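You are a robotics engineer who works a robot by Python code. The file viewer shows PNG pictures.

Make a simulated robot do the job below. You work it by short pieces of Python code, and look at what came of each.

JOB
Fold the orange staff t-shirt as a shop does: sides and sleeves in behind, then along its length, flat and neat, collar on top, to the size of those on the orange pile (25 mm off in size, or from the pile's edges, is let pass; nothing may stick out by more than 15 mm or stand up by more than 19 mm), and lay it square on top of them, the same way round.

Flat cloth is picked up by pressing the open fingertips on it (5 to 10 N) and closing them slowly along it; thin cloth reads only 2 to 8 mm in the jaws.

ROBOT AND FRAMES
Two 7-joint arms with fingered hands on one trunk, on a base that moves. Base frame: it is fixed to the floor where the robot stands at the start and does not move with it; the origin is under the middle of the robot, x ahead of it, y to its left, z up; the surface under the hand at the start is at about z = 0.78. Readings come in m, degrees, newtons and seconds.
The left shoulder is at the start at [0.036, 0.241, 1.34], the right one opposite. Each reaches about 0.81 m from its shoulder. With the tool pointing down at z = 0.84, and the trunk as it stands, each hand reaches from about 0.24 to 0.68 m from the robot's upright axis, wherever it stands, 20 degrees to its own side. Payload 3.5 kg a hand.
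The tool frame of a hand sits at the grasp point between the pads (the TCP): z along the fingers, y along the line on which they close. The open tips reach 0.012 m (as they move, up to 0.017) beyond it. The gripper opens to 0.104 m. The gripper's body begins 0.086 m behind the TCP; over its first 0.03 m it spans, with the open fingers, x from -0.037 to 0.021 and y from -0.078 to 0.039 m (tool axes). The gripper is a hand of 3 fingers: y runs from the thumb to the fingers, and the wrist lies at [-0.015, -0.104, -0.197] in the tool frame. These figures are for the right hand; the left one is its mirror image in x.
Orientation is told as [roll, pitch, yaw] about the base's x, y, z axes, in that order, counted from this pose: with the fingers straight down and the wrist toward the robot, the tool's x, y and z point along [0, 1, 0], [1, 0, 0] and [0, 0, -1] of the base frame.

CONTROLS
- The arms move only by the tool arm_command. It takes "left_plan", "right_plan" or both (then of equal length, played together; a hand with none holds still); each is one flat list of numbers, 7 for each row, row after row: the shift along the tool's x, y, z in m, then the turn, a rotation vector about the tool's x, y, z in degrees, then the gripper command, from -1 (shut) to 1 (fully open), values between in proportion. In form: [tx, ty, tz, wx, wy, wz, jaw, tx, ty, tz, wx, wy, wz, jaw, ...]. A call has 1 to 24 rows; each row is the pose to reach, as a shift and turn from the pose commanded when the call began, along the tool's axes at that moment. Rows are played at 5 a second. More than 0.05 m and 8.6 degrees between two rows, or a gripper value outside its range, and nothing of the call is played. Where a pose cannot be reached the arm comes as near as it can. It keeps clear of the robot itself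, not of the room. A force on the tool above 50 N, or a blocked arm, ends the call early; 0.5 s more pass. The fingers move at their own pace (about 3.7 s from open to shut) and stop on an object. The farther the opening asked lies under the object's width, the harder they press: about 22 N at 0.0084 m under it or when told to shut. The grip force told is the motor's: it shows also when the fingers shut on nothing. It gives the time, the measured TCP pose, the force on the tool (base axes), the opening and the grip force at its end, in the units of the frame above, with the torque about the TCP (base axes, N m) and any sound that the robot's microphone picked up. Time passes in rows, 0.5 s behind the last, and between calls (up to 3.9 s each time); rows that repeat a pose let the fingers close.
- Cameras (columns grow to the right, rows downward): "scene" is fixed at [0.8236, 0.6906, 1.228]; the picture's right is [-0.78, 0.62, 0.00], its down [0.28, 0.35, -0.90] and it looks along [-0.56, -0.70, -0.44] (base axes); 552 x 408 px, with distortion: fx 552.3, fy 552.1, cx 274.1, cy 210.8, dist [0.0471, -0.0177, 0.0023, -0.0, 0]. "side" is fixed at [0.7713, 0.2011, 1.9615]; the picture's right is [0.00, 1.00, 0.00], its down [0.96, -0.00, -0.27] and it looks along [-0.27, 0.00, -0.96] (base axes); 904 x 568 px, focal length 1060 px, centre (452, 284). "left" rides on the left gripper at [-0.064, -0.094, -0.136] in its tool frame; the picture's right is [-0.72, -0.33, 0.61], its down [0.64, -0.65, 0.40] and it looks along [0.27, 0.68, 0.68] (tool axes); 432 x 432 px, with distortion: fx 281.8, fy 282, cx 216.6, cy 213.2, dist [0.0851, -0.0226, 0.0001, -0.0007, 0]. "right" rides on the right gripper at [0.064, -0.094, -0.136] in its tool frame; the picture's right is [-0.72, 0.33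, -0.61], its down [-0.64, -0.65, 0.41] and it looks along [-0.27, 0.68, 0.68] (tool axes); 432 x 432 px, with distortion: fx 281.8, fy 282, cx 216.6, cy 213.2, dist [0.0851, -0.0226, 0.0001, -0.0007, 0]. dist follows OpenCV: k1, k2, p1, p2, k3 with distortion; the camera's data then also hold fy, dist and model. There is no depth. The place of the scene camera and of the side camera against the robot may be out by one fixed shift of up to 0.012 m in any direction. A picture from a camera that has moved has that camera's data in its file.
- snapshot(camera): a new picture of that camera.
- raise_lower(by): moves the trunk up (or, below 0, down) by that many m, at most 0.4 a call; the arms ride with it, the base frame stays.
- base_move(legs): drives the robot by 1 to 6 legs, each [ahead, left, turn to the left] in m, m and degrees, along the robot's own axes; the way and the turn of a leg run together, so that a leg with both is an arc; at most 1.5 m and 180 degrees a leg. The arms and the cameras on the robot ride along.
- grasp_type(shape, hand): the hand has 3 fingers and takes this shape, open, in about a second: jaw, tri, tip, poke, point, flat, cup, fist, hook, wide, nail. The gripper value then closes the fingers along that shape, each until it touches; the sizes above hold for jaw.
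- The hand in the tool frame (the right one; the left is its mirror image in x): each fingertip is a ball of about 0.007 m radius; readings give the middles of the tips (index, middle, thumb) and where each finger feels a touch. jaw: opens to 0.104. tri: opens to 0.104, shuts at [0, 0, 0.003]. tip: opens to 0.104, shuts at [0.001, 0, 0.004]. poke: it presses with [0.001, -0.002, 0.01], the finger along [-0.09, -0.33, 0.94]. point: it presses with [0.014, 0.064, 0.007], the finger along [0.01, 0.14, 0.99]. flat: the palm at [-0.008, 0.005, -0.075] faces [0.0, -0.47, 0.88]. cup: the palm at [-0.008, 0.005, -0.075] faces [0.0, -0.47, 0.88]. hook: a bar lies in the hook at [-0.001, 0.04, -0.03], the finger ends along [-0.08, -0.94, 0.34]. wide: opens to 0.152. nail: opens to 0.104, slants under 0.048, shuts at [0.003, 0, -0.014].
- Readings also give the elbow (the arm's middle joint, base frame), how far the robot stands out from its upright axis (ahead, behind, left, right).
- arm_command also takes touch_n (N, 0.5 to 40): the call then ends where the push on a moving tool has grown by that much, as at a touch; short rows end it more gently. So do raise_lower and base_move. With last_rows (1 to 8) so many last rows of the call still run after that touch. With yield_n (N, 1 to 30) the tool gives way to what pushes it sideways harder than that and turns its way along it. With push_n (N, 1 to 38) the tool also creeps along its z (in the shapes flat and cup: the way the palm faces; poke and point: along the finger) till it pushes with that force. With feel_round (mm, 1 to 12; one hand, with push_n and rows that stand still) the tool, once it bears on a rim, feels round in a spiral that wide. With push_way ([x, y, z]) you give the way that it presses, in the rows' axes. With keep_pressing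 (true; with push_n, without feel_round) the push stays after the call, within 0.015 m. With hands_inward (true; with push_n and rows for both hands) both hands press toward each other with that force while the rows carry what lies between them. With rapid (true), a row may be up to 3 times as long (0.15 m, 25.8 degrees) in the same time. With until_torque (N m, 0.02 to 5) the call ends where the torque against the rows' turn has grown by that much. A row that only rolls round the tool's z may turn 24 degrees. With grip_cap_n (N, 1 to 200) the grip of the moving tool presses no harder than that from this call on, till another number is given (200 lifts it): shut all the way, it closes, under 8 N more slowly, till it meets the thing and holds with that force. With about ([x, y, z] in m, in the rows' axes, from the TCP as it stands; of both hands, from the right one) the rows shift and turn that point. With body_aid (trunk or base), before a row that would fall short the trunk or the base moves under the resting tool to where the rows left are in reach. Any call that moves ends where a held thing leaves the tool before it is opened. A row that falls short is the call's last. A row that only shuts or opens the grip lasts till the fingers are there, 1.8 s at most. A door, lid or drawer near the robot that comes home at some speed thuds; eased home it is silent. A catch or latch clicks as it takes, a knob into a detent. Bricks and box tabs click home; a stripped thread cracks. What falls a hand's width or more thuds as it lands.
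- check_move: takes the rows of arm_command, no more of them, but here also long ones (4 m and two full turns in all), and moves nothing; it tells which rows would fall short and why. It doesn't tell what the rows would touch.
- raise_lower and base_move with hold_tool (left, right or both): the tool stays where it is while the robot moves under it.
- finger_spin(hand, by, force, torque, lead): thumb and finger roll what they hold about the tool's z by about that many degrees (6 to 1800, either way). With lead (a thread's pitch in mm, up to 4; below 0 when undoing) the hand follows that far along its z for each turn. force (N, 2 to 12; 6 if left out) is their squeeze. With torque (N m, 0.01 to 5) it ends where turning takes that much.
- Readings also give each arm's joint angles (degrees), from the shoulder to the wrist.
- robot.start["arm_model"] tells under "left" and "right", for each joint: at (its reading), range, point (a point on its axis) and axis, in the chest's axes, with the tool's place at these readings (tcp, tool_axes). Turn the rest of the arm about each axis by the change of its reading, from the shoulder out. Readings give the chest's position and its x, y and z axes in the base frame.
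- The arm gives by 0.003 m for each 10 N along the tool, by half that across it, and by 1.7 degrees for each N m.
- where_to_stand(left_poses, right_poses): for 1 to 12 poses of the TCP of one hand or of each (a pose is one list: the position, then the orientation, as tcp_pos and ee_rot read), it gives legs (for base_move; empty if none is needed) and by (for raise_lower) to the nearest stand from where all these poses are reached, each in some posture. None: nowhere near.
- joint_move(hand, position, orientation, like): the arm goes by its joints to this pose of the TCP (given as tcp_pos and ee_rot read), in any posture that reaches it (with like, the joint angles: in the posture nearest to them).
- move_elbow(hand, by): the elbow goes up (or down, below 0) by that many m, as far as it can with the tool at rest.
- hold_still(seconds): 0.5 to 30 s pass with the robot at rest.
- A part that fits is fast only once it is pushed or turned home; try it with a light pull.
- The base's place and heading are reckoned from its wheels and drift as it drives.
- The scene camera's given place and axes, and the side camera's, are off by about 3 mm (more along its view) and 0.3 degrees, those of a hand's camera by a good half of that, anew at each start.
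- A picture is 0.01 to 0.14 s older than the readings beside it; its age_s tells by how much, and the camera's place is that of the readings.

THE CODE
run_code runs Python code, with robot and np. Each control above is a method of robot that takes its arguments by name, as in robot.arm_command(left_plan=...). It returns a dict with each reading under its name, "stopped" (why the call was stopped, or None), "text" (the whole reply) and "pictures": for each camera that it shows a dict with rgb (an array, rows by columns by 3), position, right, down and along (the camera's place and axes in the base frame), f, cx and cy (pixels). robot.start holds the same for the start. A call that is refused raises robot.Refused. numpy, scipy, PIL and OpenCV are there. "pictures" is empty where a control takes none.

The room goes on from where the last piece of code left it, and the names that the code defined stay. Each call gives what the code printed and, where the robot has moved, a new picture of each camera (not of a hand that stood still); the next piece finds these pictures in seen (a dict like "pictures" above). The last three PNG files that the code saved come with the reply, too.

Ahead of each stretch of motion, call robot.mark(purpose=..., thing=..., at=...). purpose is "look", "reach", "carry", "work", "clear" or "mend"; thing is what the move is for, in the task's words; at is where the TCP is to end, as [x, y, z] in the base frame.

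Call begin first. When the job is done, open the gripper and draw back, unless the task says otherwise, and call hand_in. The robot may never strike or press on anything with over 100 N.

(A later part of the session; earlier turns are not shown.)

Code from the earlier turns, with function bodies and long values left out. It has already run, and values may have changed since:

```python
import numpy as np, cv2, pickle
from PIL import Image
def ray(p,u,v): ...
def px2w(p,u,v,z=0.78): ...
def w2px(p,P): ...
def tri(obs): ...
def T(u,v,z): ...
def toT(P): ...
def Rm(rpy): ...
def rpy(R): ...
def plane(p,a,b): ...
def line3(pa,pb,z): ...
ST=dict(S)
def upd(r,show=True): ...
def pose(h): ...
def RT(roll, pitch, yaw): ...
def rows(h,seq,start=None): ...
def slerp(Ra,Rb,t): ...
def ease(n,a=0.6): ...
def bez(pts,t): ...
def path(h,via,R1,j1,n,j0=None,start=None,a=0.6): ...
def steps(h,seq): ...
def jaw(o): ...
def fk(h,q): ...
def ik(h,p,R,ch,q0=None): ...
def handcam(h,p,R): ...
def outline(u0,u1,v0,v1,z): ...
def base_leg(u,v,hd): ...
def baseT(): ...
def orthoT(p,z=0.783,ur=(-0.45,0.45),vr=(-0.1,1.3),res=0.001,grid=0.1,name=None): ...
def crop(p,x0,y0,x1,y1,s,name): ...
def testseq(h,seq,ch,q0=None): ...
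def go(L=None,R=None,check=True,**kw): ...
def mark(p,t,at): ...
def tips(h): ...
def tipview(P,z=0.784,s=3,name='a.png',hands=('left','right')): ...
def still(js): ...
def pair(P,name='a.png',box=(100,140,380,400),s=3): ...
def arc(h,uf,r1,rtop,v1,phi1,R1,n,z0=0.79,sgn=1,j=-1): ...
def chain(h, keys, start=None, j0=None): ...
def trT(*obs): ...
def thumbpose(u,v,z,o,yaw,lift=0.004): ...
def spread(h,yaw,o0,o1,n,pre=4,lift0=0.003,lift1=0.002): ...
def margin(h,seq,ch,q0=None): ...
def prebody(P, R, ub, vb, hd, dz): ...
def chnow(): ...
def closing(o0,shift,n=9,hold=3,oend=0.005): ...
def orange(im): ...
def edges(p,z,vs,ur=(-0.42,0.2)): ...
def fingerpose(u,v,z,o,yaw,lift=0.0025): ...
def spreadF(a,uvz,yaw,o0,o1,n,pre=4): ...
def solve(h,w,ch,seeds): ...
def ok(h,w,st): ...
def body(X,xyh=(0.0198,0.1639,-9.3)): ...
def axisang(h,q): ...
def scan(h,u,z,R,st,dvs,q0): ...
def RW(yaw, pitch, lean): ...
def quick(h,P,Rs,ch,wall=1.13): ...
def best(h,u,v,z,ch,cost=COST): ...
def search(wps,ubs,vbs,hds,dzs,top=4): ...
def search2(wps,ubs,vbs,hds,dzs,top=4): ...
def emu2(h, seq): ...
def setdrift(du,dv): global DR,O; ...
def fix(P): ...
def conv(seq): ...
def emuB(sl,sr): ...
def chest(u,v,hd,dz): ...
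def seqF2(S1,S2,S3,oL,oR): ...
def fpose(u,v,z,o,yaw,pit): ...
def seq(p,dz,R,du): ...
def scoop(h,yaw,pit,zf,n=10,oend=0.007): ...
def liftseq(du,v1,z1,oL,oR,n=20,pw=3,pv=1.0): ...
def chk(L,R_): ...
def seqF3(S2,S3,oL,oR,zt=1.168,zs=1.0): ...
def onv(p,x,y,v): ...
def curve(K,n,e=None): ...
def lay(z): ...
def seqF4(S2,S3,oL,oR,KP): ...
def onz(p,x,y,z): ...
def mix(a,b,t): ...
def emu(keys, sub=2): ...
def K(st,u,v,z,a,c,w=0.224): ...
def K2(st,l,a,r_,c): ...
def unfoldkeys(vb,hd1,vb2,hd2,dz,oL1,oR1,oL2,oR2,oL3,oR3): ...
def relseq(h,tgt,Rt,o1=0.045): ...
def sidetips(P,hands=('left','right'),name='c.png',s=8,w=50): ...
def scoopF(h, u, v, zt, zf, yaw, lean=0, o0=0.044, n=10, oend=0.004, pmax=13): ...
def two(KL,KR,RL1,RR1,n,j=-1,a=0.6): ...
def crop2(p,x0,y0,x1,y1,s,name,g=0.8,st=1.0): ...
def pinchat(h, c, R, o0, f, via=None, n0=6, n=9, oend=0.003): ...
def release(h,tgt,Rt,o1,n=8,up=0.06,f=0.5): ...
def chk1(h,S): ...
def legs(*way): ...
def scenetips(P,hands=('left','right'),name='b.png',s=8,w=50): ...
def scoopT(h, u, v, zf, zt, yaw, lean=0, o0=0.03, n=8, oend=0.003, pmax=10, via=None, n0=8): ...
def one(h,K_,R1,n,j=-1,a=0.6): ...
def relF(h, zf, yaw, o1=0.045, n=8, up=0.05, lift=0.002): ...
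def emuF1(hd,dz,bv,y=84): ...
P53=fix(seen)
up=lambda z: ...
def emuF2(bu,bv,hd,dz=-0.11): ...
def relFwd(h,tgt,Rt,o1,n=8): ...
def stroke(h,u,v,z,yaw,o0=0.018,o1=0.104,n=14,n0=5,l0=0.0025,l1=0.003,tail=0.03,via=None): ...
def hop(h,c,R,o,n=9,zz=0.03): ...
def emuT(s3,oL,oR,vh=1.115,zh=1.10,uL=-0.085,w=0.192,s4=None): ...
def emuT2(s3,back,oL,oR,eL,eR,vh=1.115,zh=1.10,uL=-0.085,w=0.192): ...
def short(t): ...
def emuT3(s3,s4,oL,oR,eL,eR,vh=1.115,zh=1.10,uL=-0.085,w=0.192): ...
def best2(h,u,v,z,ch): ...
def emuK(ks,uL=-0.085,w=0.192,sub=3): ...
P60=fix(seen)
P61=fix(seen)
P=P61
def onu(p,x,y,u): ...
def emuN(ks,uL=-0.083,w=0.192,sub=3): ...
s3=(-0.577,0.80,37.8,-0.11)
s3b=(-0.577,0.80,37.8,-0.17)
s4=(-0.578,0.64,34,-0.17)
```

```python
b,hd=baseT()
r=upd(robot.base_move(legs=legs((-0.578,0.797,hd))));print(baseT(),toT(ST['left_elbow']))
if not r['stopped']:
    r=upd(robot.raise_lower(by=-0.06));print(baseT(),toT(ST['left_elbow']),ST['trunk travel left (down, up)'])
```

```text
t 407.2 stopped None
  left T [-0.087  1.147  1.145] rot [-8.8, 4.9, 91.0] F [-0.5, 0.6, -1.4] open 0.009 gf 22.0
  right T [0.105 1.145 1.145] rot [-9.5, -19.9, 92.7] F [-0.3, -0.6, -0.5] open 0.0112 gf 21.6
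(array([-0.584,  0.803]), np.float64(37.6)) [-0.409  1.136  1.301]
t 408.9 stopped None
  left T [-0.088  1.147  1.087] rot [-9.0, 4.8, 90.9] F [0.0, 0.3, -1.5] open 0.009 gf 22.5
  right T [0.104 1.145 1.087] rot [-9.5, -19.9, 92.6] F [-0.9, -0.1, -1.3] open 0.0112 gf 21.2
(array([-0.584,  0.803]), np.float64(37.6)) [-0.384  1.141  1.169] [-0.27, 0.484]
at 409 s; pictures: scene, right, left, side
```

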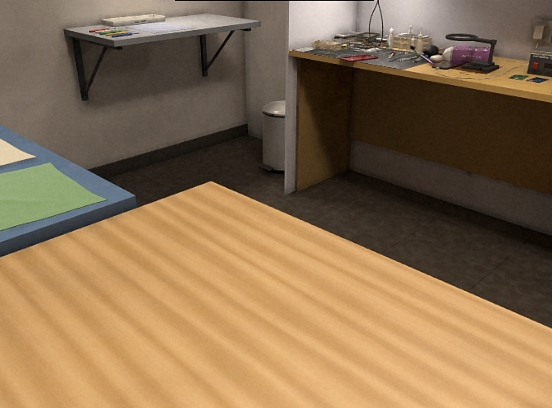

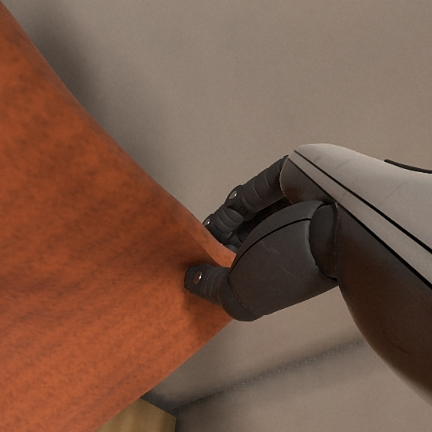

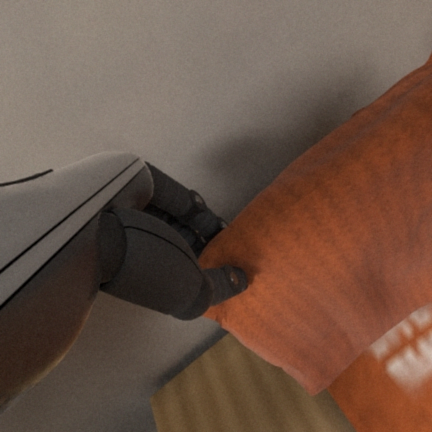

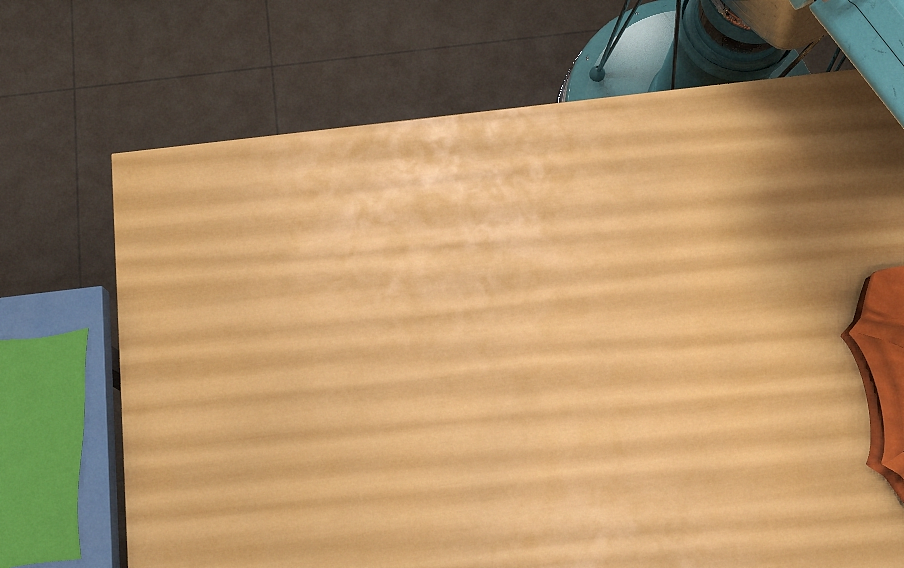

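```python
P62=fix(seen);P=P62
crop2(P['left'],130,250,432,432,5,'a.png',g=0.6)
orthoT(P['left'],0.808,(-0.42,0.1),(0.95,1.3),0.0005,0.05,'b.png')
print('corner',[onz(P['left'],314,396,z) for z in (0.87,0.88,0.89)])
print('pile edge',[onz(P['left'],x,y,0.803) for x,y in ((329,392),(355,431))])
print('table',[onz(P['left'],x,y,0.78) for x,y in ((151,400),(226,335),(157,431))],onz(P['right'],176,417,0.78))
```

```text
corner [array([-0.127,  1.091,  0.87 ]), array([-0.125,  1.09 ,  0.88 ]), array([-0.123,  1.089,  0.89 ])]
pile edge [array([-0.122,  1.09 ,  0.803]), array([-0.122,  1.05 ,  0.803])]
table [array([-0.38 ,  1.224,  0.78 ]), array([-0.214,  1.228,  0.78 ]), array([-0.384,  1.182,  0.78 ])] [0.397 1.225 0.78 ]
at 409 s; pictures: a.png, b.png
```

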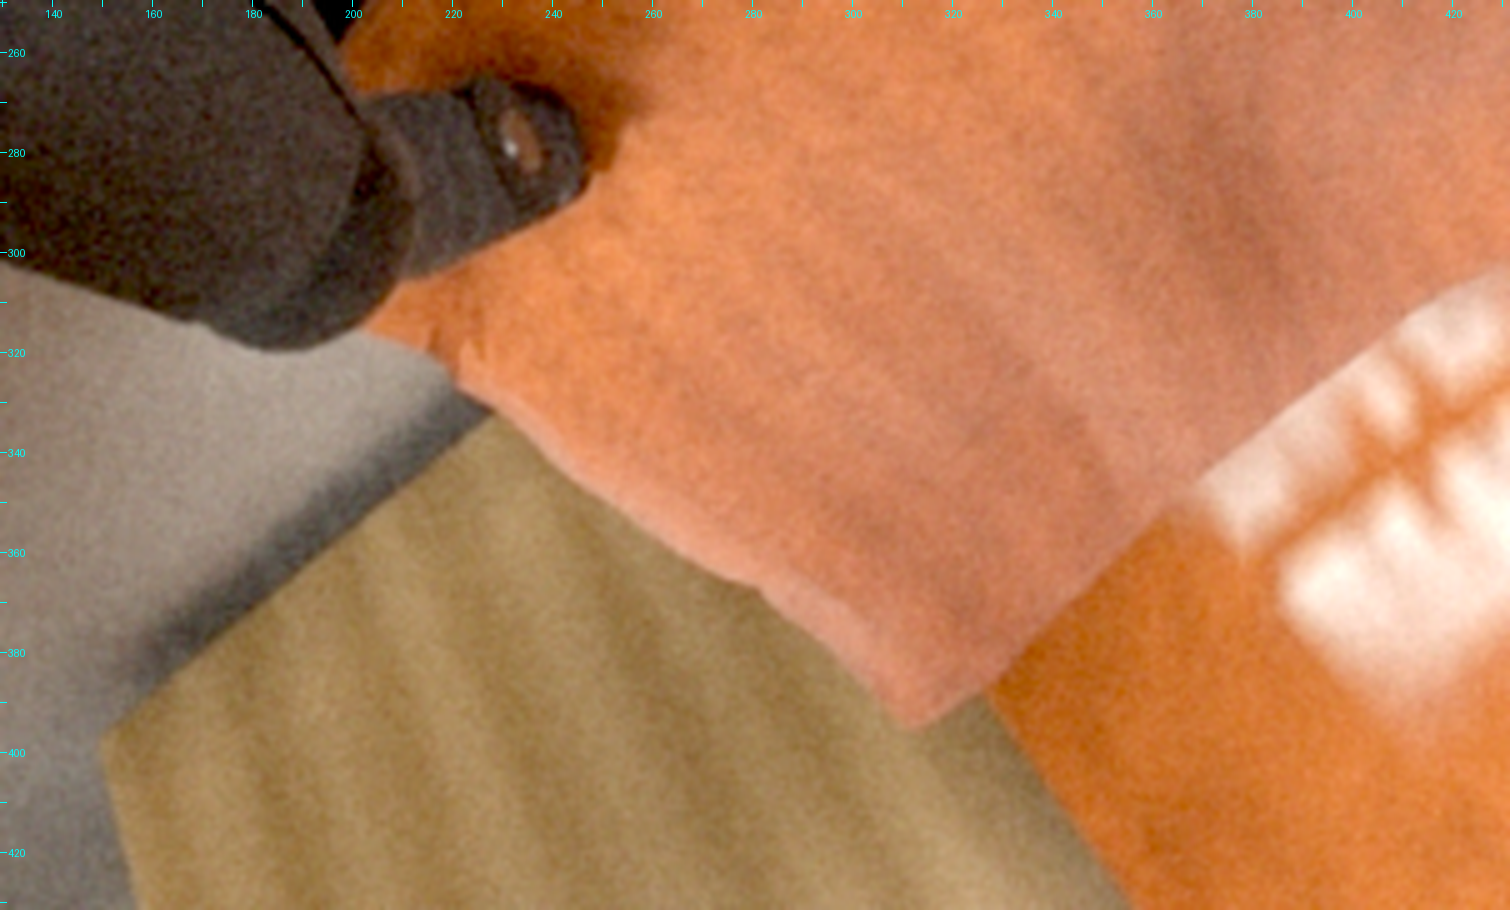

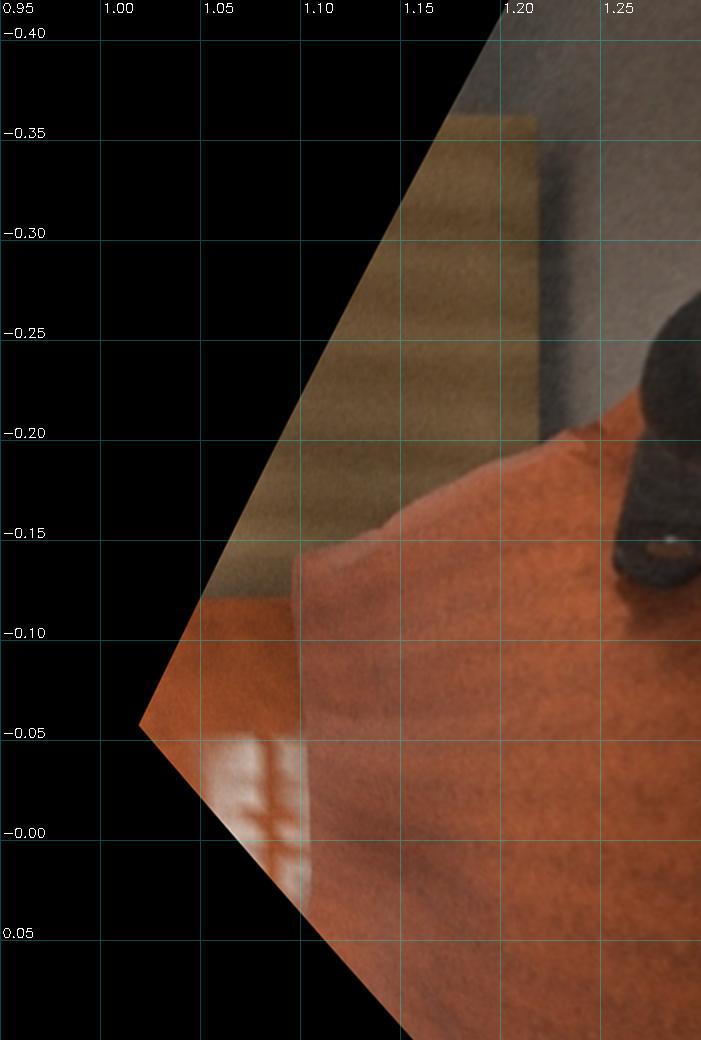

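```python
uL,uR=-0.082,0.110
kk=[(1.145,1.05),(1.125,1.028),(1.09,1.018),(1.05,1.006),(1.0,0.975)]
L,R_=two([(uL,v,z) for v,z in kk],[(uR,v-0.002,z) for v,z in kk],RW(86,12,8),RW(86,-8,5),12,a=0.5)
print(steps('left',L),steps('right',R_))
go(L,R_)
print(toT(ST['left_elbow']))
```

```text
(np.float64(0.022), np.float64(0.7)) (np.float64(0.022), np.float64(1.3))
t 412.8 stopped None
  left T [-0.082  1.001  0.974] rot [-8.2, 11.6, 91.4] F [0.2, 0.9, -1.6] open 0.0087 gf 21.8
  right T [0.111 0.999 0.973] rot [-5.2, -8.4, 93.6] F [-0.6, 0.2, 0.1] open 0.0096 gf 22.0
[-0.371  1.085  1.184]
at 413 s; pictures: scene, right, left, side
```

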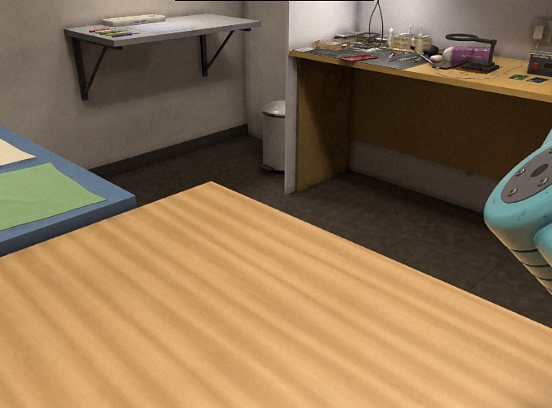

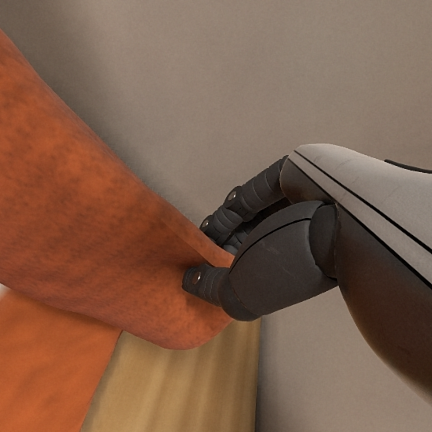

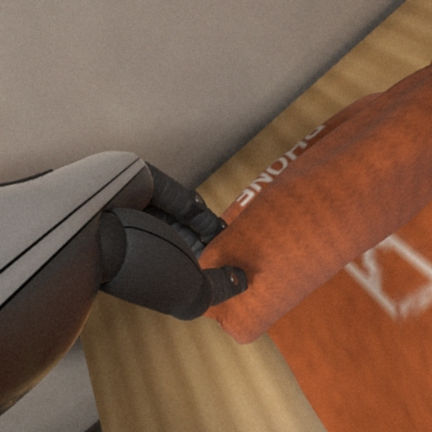

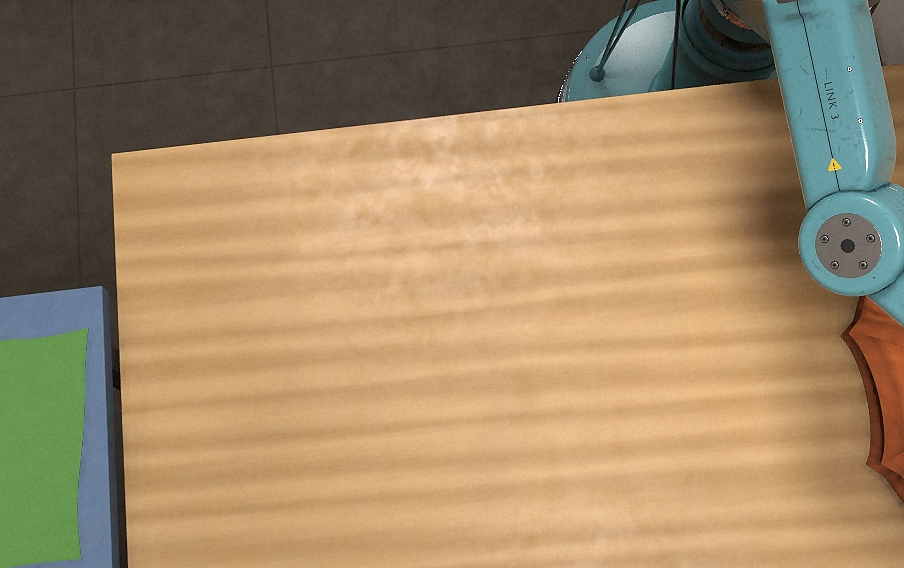

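```python
P63=fix(seen);P=P63
crop2(P['left'],180,60,432,360,4,'a.png',g=0.7)
orthoT(P['left'],0.835,(-0.2,0.25),(0.9,1.25),0.0005,0.05,'b.png')
orthoT(P['right'],0.808,(-0.1,0.25),(0.85,1.25),0.0005,0.05,'c.png')
```

```text
at 413 s; pictures: a.png, b.png, c.png
```

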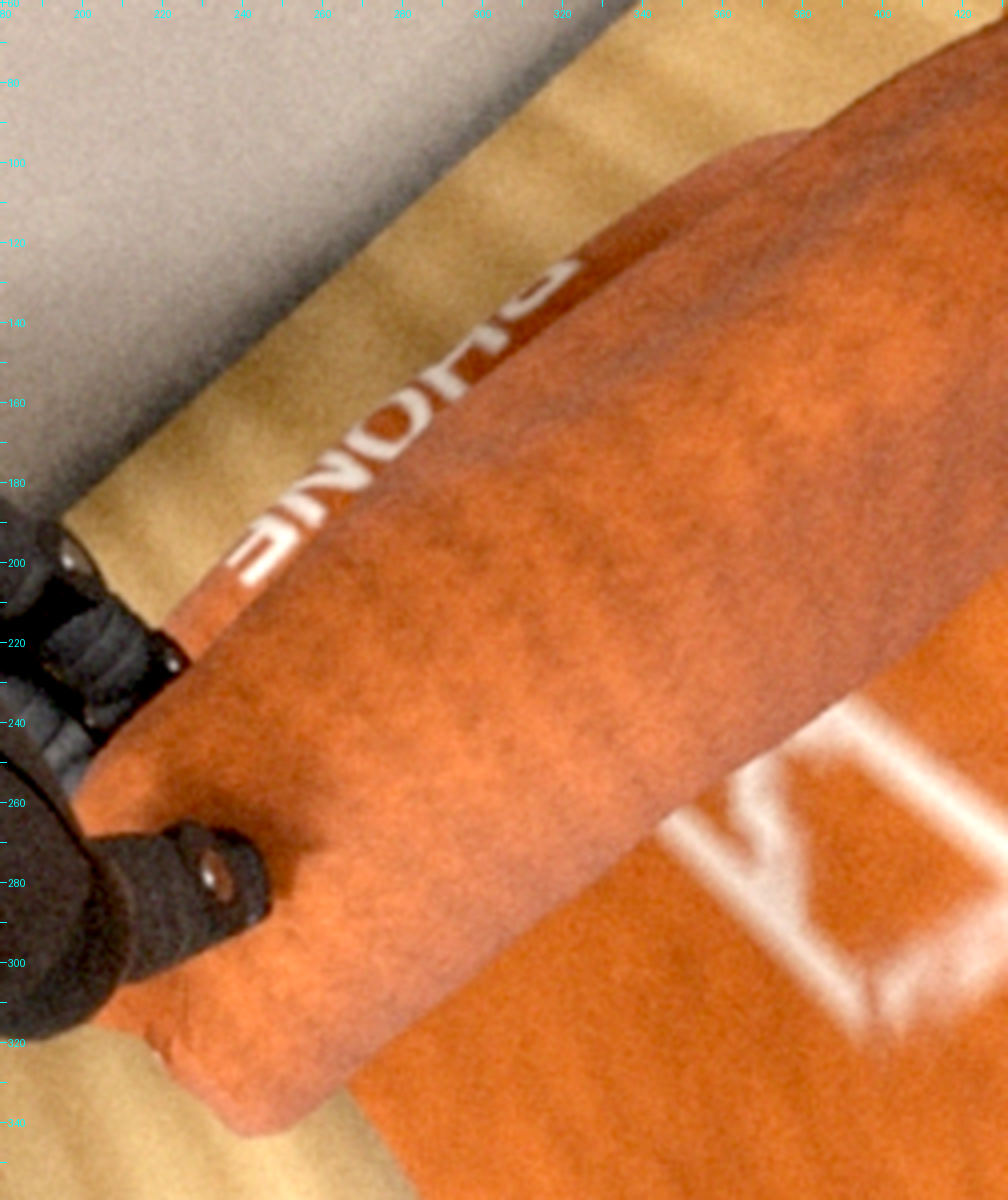

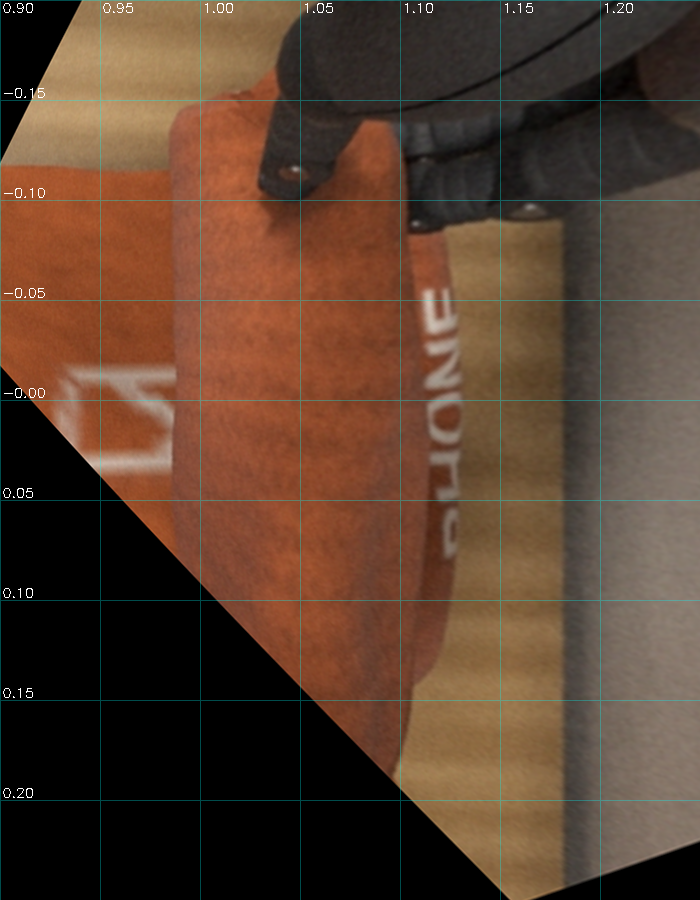

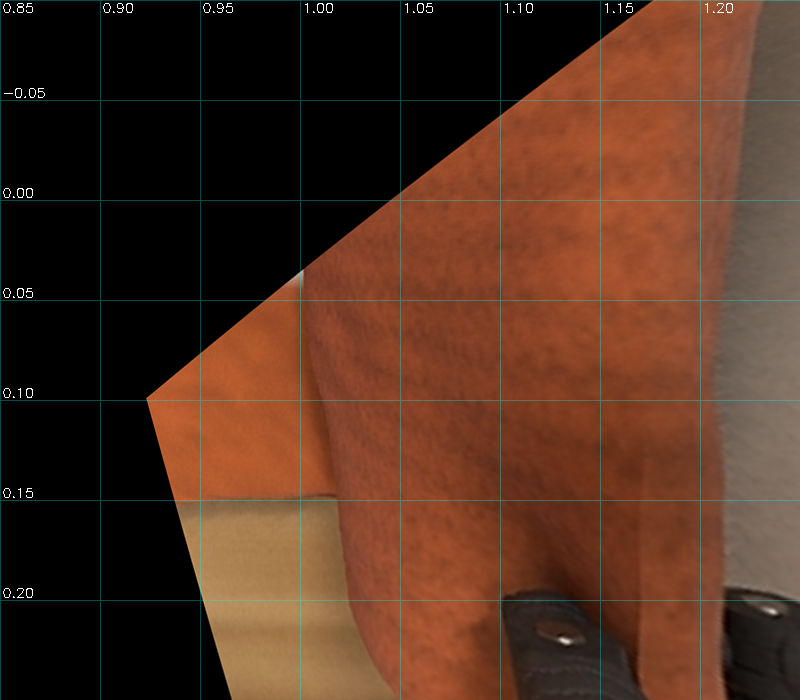

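```python
def emuM(ks,uL=-0.082,w=0.192,sub=3,o0=((86,12,8),(86,-8,5))):
    b,hd=baseT();s1=(b[0],b[1],hd,-0.17)
    keys=[K2(s1,toT(pose('left')[0]),o0[0],toT(pose('right')[0]),o0[1])]+[K2(s,(uL,v,z),a,(uL+w,v,z),c) for s,v,z,a,c in ks]
    return short(emu(keys,sub))
for s4 in ((-0.578,0.70,32,-0.17),(-0.578,0.68,34,-0.17),(-0.578,0.66,36,-0.17),(-0.578,0.72,28,-0.17),(-0.578,0.69,30,-0.17),(-0.578,0.64,38,-0.17)):
    print(s4,emuM([(s4,1.0,0.974,(86,12,8),(86,-8,5)),(s4,0.93,0.90,(86,12,8),(86,-10,6)),(s4,0.875,0.835,(86,14,8),(86,-8,6))]),'||',
      emuM([(s4,1.0,0.974,(86,12,8),(86,-8,5)),(s4,0.93,0.90,(86,12,8),(86,-10,6)),(s4,0.875,0.835,(86,14,8),(86,-8,6)),(s4,0.92,0.83,(86,2,6),(86,2,6)),(s4,0.84,0.83,(80,2,6),(86,2,6))]))
```

```text
(-0.578, 0.7, 32, -0.17) right 3  the arm is stretched 0.01 m and 0.0 || left 14, 15  joint 2 at its end (1 is at the shoulder) 0.02 m and 2.0 ; right 3  the arm is stretched 0.01 m and 0.0
(-0.578, 0.68, 34, -0.17) right 3  the arm is stretched 0.018 m and 0.0 || left 14, 15  joint 2 at its end (1 is at the shoulder) 0.02 m and 1.0 ; right 3  the arm is stretched 0.018 m and 0.0
(-0.578, 0.66, 36, -0.17) right 3  the arm is stretched 0.023 m and 0.0 || left 14, 15  joint 2 at its end (1 is at the shoulder) 0.024 m and 2.0 ; right 3  the arm is stretched 0.023 m and 0.0
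(-0.578, 0.72, 28, -0.17) right 3  the arm is stretched 0.027 m and 1.0 || left 15  joint 2 at its end (1 is at the shoulder) 0.025 m and 2.0 ; right 3  the arm is stretched 0.027 m and 1.0
(-0.578, 0.69, 30, -0.17) right 3, 4  the arm is stretched 0.045 m and 1.0 || left 15  joint 2 at its end (1 is at the shoulder) 0.009 m and 1.0 ; right 3, 4, 12  the arm is stretched 0.045 m and 1.0
(-0.578, 0.64, 38, -0.17) right 3  the arm is stretched 0.027 m and 0.0 || left 13, 14, 15  joint 2 at its end (1 is at the shoulder) 0.005 m and 0.0 ; right 3  the arm is stretched 0.027 m and 0.0
at 416 s; pictures: scene, side
```

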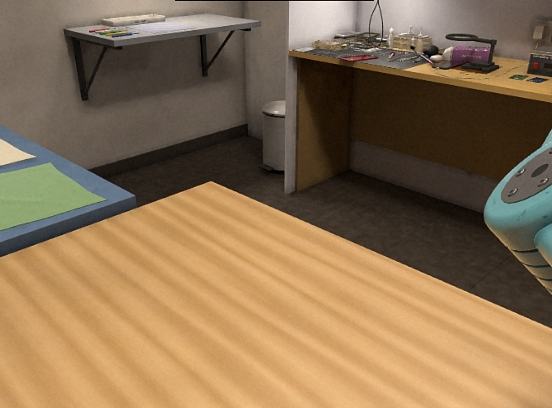

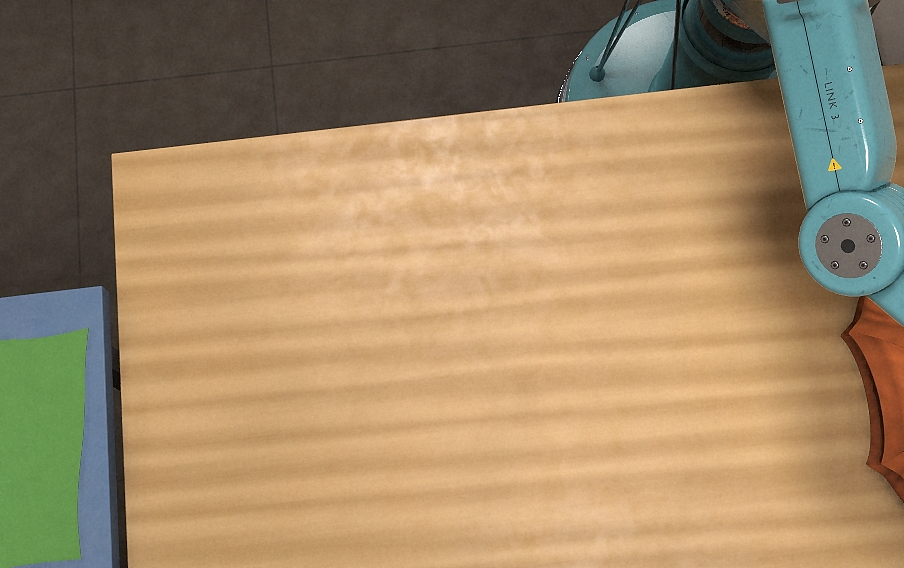

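```python
b,hd=baseT();s1=(b[0],b[1],hd,-0.17)
for s4 in ((-0.575,0.715,33,-0.17),(-0.575,0.70,34,-0.17),(-0.575,0.685,36,-0.17)):
    print(s4,emuM([(s4,1.0,0.974,(86,12,8),(86,-8,5)),(s4,0.93,0.90,(86,13,8),(86,-10,6)),(s4,0.875,0.835,(86,16,9),(86,-8,6)),(s4,0.945,0.83,(84,2,6),(86,2,6)),(s4,0.88,0.83,(82,2,6),(86,2,6))]))
for s4 in ((-0.575,0.66,33,-0.17),(-0.575,0.64,35,-0.17)):
    print(s4,emuM([(s1,0.96,0.935,(86,18,12),(86,-14,8)),(s4,0.96,0.935,(86,18,12),(86,-14,8)),(s4,0.875,0.835,(86,8,6),(86,-8,6)),(s4,0.945,0.83,(84,2,6),(84,2,8)),(s4,0.85,0.83,(82,2,6),(86,2,6))]))
```

```text
(-0.575, 0.715, 33, -0.17) left 14, 15  joint 2 at its end (1 is at the shoulder) 0.003 m and 0.0
(-0.575, 0.7, 34, -0.17) left 15  joint 2 at its end (1 is at the shoulder) 0.019 m and 1.0
(-0.575, 0.685, 36, -0.17) left 14, 15  joint 2 at its end (1 is at the shoulder) 0.006 m and 0.0
(-0.575, 0.66, 33, -0.17) left 1  joint 2 at its end (1 is at the shoulder) 0.009 m and 1.0 ; right 12  the arm is stretched 0.02 m and 3.0
(-0.575, 0.64, 35, -0.17) left 1  joint 2 at its end (1 is at the shoulder) 0.009 m and 1.0 ; right 12, 13  the arm is stretched 0.024 m and 3.0
at 416 s; pictures: scene, side
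```

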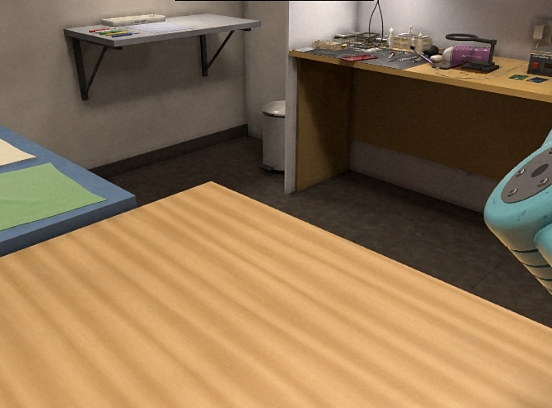

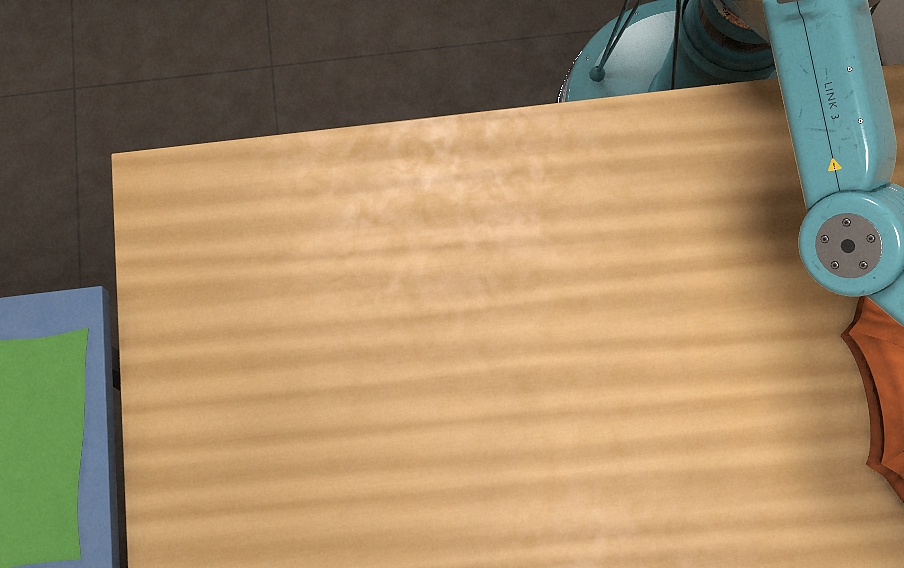

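```python
r=upd(robot.base_move(legs=legs((-0.575,0.712,33)),hold_tool='both'));print(baseT())
if not r['stopped']:
    kk=[(0.955,0.935),(0.915,0.885),(0.897,0.852)]
    L,R_=two([(uL,v,z) for v,z in kk],[(uR,v-0.002,z) for v,z in kk],RW(87,14,8),RW(87,-6,5),11,a=0.6)
    print(steps('left',L),steps('right',R_))
    go(L,R_)
```

```text
t 419.1 stopped None
  left T [-0.082  1.001  0.973] rot [-8.0, 11.3, 91.3] F [-0.1, 0.8, -1.3] open 0.0087 gf 21.8
  right T [0.11  1.    0.973] rot [-5.0, -8.2, 93.9] F [0.1, 0.0, -0.1] open 0.0087 gf 22.2
(array([-0.572,  0.71 ]), np.float64(33.2))
(np.float64(0.02), np.float64(0.3)) (np.float64(0.02), np.float64(0.2))
t 422.5 stopped None
  left T [-0.083  0.897  0.854] rot [-8.3, 13.4, 91.9] F [-0.8, 2.0, 3.5] open 0.0084 gf 22.3
  right T [0.11  0.896 0.855] rot [-5.1, -6.4, 94.4] F [-0.2, 1.3, 4.3] open 0.0087 gf 21.6
at 423 s; pictures: scene, right, left, side
```

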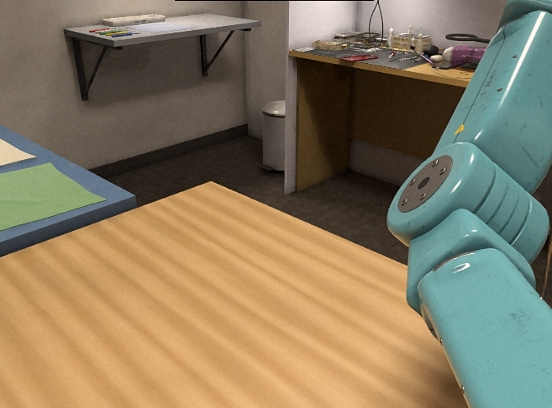

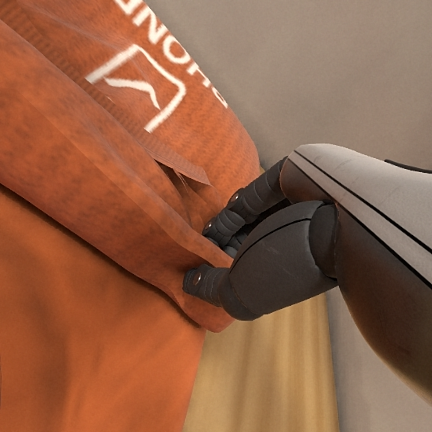

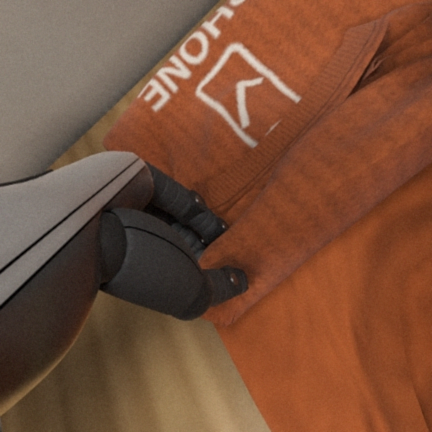

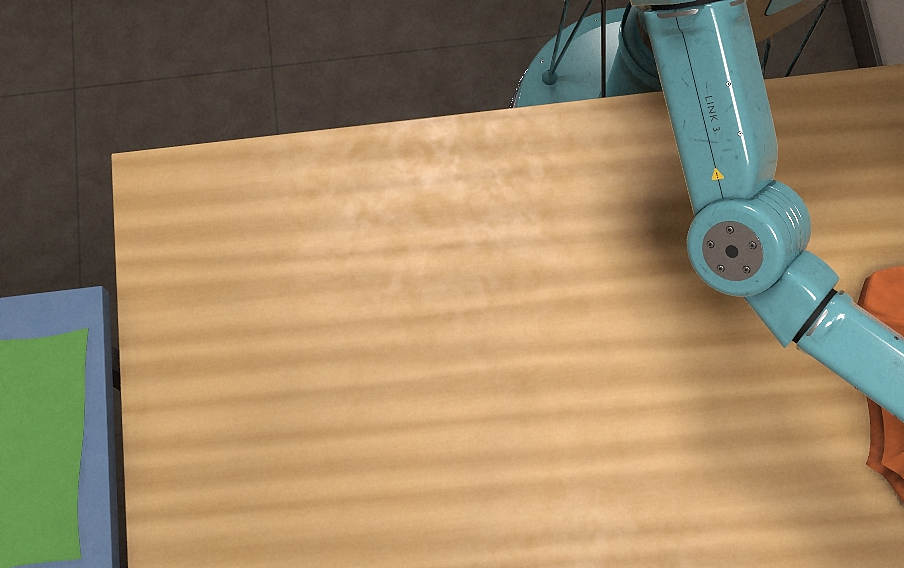

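```python
P64=fix(seen);P=P64
crop2(P['left'],80,0,432,340,4,'a.png',g=0.7)
crop2(P['right'],0,0,300,340,4,'b.png',g=0.7)
a=orthoT(P['left'],0.84,(-0.2,0.22),(0.8,1.2),0.0006,0.05)
b=orthoT(P['right'],0.84,(-0.2,0.22),(0.8,1.2),0.0006,0.05)
Image.fromarray(np.hstack([a,b])).save('c.png')
```

```text
at 423 s; pictures: a.png, b.png, c.png
```

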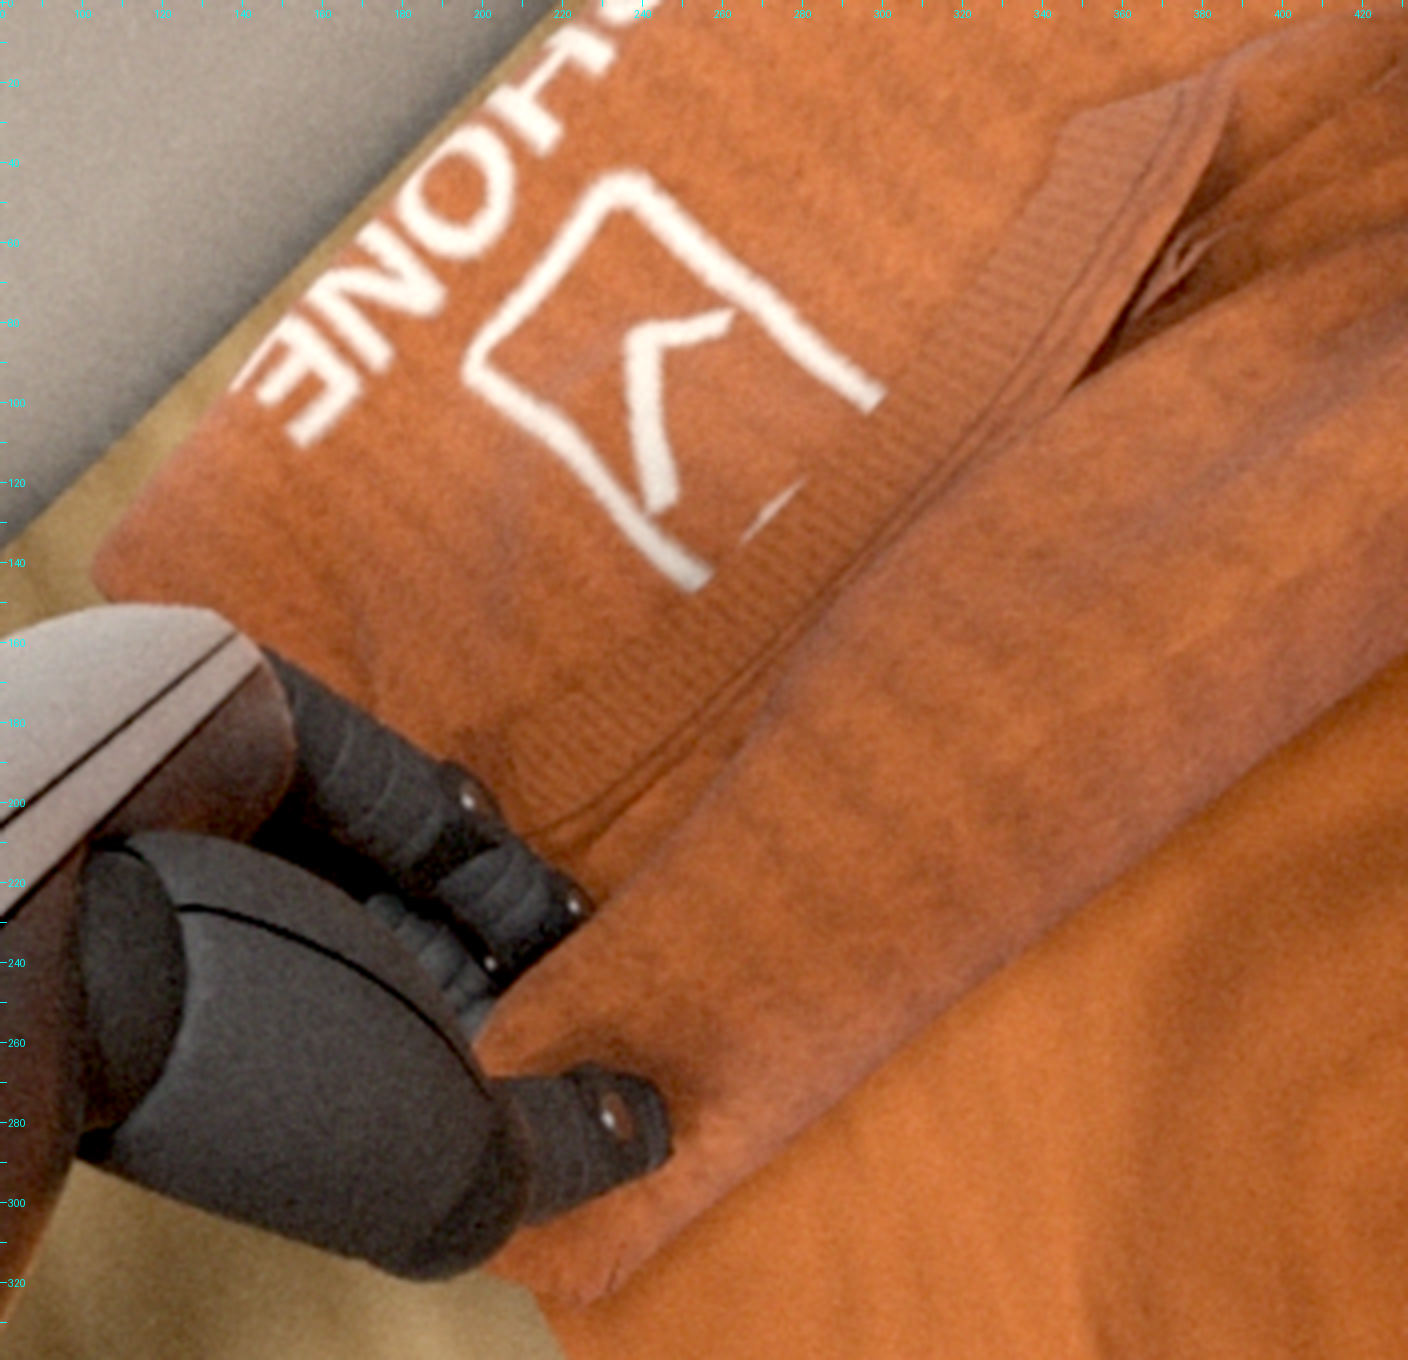

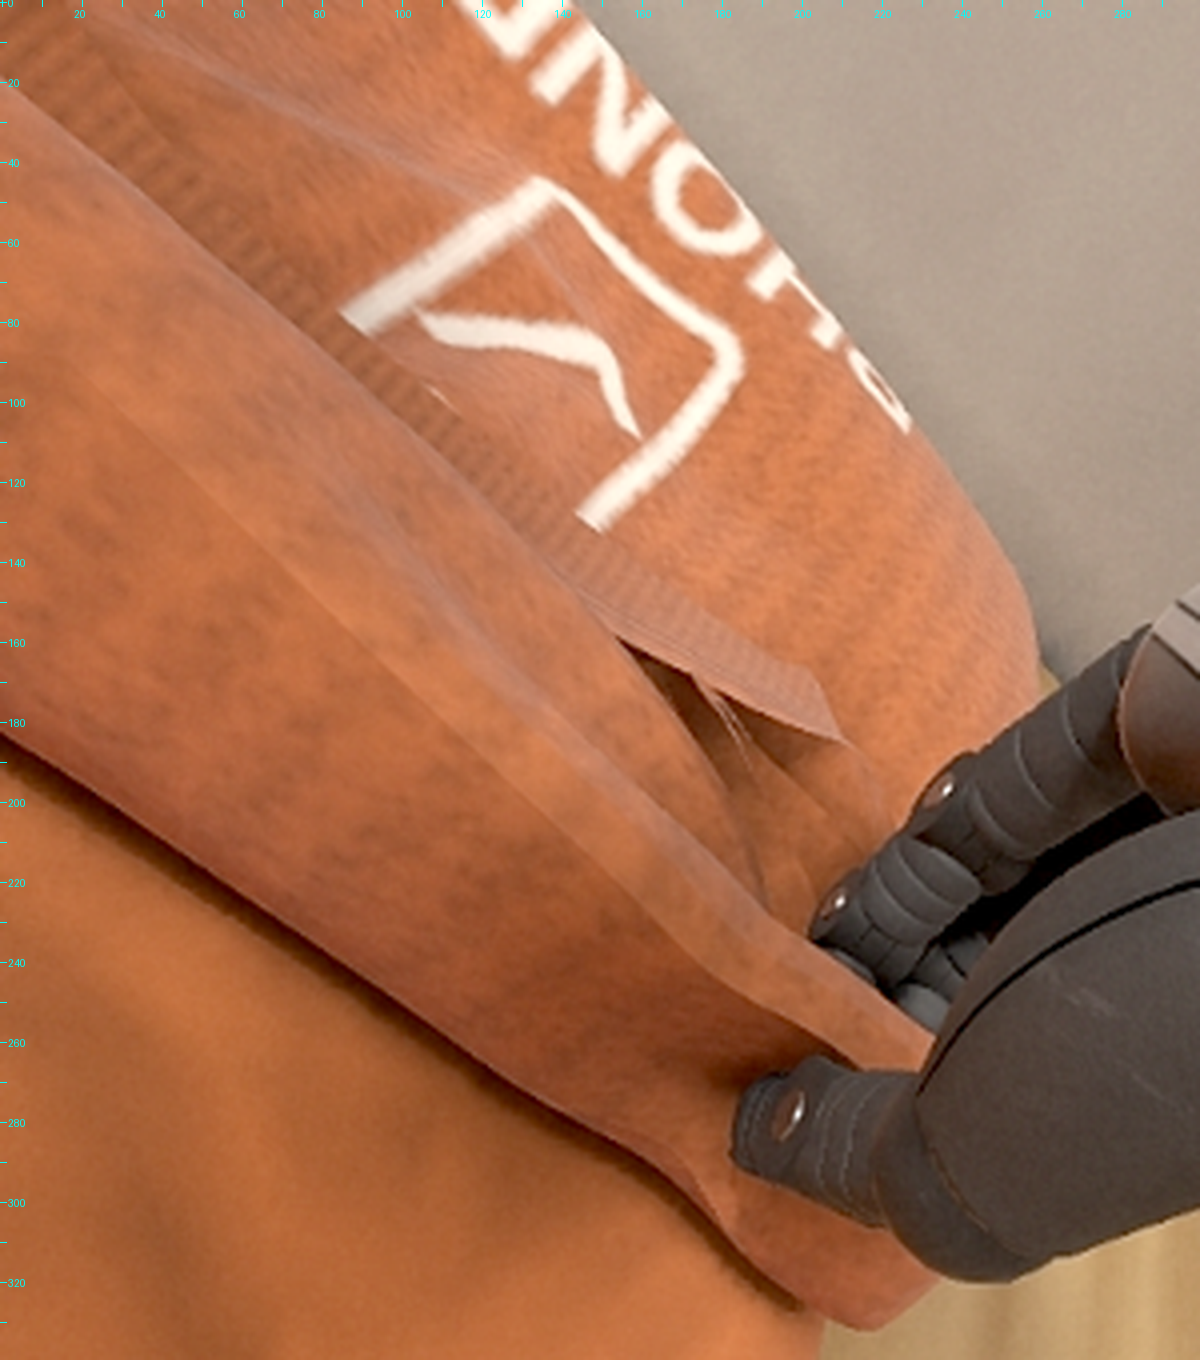

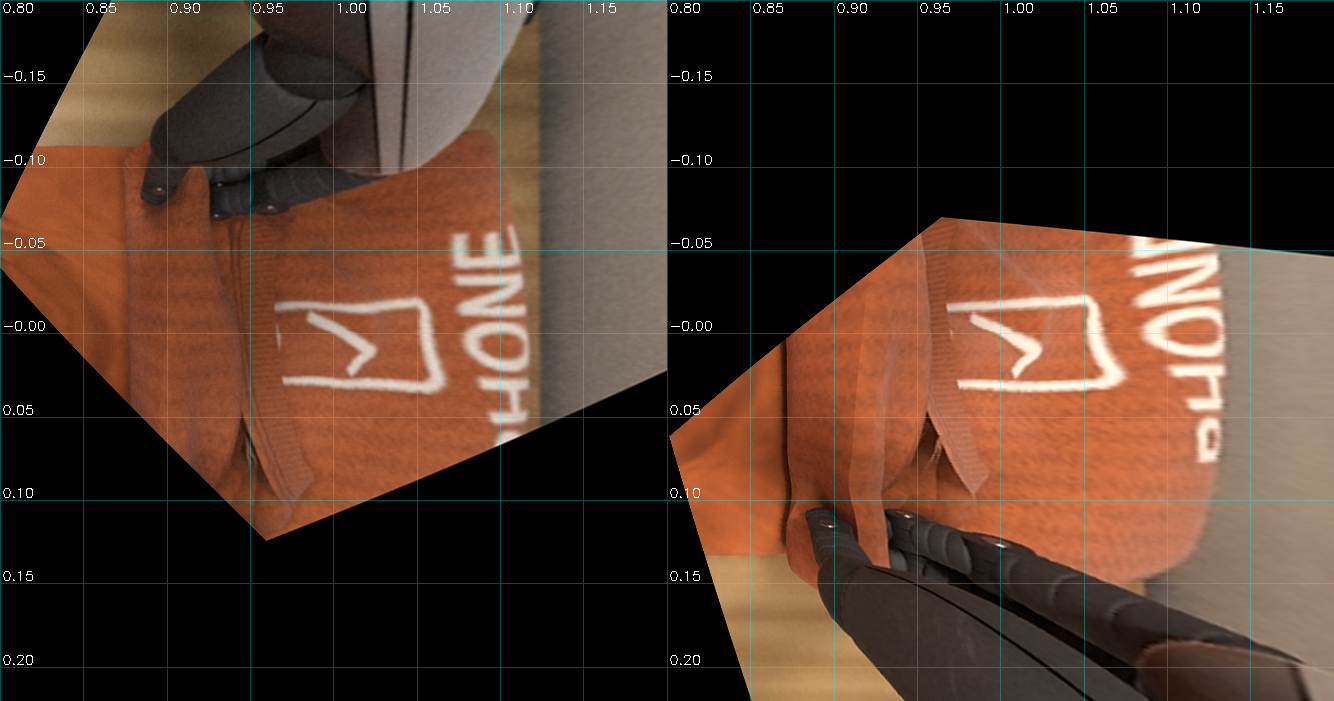

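```python
for nm,l,r_ in (('A',(197,92),(136,46)),('B',(235,45),(183,88)),('nearend',(255,144),(88,80)),('farend',(298,99),(147,129)),('check',(240,85),(149,87)),('O',(193,47),(176,49)),('Ntip',(187,75),(153,42)),('Ntop',(175,91),(135,23)),('Htop',(218,35),(189,73)),('Htop2',(231,16),(206,85)),('collar',(345,30),(201,167))):
    print(nm,trT((P['left'],*l),(P['right'],*r_)))
print('near fold corner',[onz(P['left'],103,143,z) for z in (0.82,0.83,0.84)])
print('pile near edge',[onz(P['left'],x,y,0.803) for x,y in ((215,325),(268,431))],'far edge',[onz(P['right'],x,y,0.803) for x,y in ((205,332),(183,431))])
```

```text
A (array([-0.02 ,  1.048,  0.842]), array([0., 0.]))
B (array([0.029, 1.051, 0.848]), array([0., 0.]))
nearend (array([-0.015,  0.964,  0.843]), array([0.001, 0.001]))
farend (array([0.029, 0.97 , 0.843]), array([0.002, 0.002]))
check (array([0.009, 1.021, 0.84 ]), array([0., 0.]))
O (array([0.002, 1.076, 0.856]), array([0., 0.]))
Ntip (array([-0.016,  1.071,  0.845]), array([0.001, 0.001]))
Ntop (array([-0.033,  1.063,  0.847]), array([0., 0.]))
Htop (array([0.024, 1.066, 0.855]), array([0., 0.]))
Htop2 (array([0.041, 1.067, 0.859]), array([0.001, 0.001]))
collar (array([0.08 , 0.983, 0.846]), array([0., 0.]))
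near fold corner [array([-0.13 ,  1.119,  0.82 ]), array([-0.125,  1.105,  0.83 ]), array([-0.121,  1.09 ,  0.84 ])]
pile near edge [array([-0.126,  0.888,  0.803]), array([-0.128,  0.819,  0.803])] far edge [array([0.161, 0.891, 0.803]), array([0.163, 0.832, 0.803])]
at 423 s; pictures: none, as the robot has not moved
```

```python
def relBack(h,tgt,Rt,o1,n=8):
    p,R=pose(h);out=[];y=R[:,1].copy();y[2]=0;y/=np.linalg.norm(y)
    for k,o in enumerate((0.016,0.022,0.028,0.034)):
        out.append((p-y*((o-0.009)/2+0.002*k)+up(0.0018*(k+1)),R,jaw(o)))
    q=out[-1][0]
    return out+path(h,[q+up(0.07),tgt+up(0.01),tgt],Rt,jaw(o1),n,j0=jaw(0.034),start=(q,R))
L=relBack('left',T(-0.075,0.935,0.915),RW(84,4,6),0.016)
R_=relBack('right',T(0.095,0.935,0.915),RW(84,-2,6),0.016)
print(steps('left',L),steps('right',R_))
mark('work','smooth the collar end of the orange staff t-shirt',T(-0.075,0.96,0.845))
go(L,R_)
```

```text
(np.float64(0.018), np.float64(1.7)) (np.float64(0.018), np.float64(0.8))
t 426.6 stopped None
  left T [-0.075  0.935  0.913] rot [-5.8, 3.4, 90.6] F [0.0, 0.1, 0.2] open 0.0161 gf 0.1
  right T [0.095 0.935 0.912] rot [-6.1, -2.5, 91.2] F [-0.6, 0.1, 0.2] open 0.0155 gf 0.1
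at 427 s; pictures: scene, right, left, side
```

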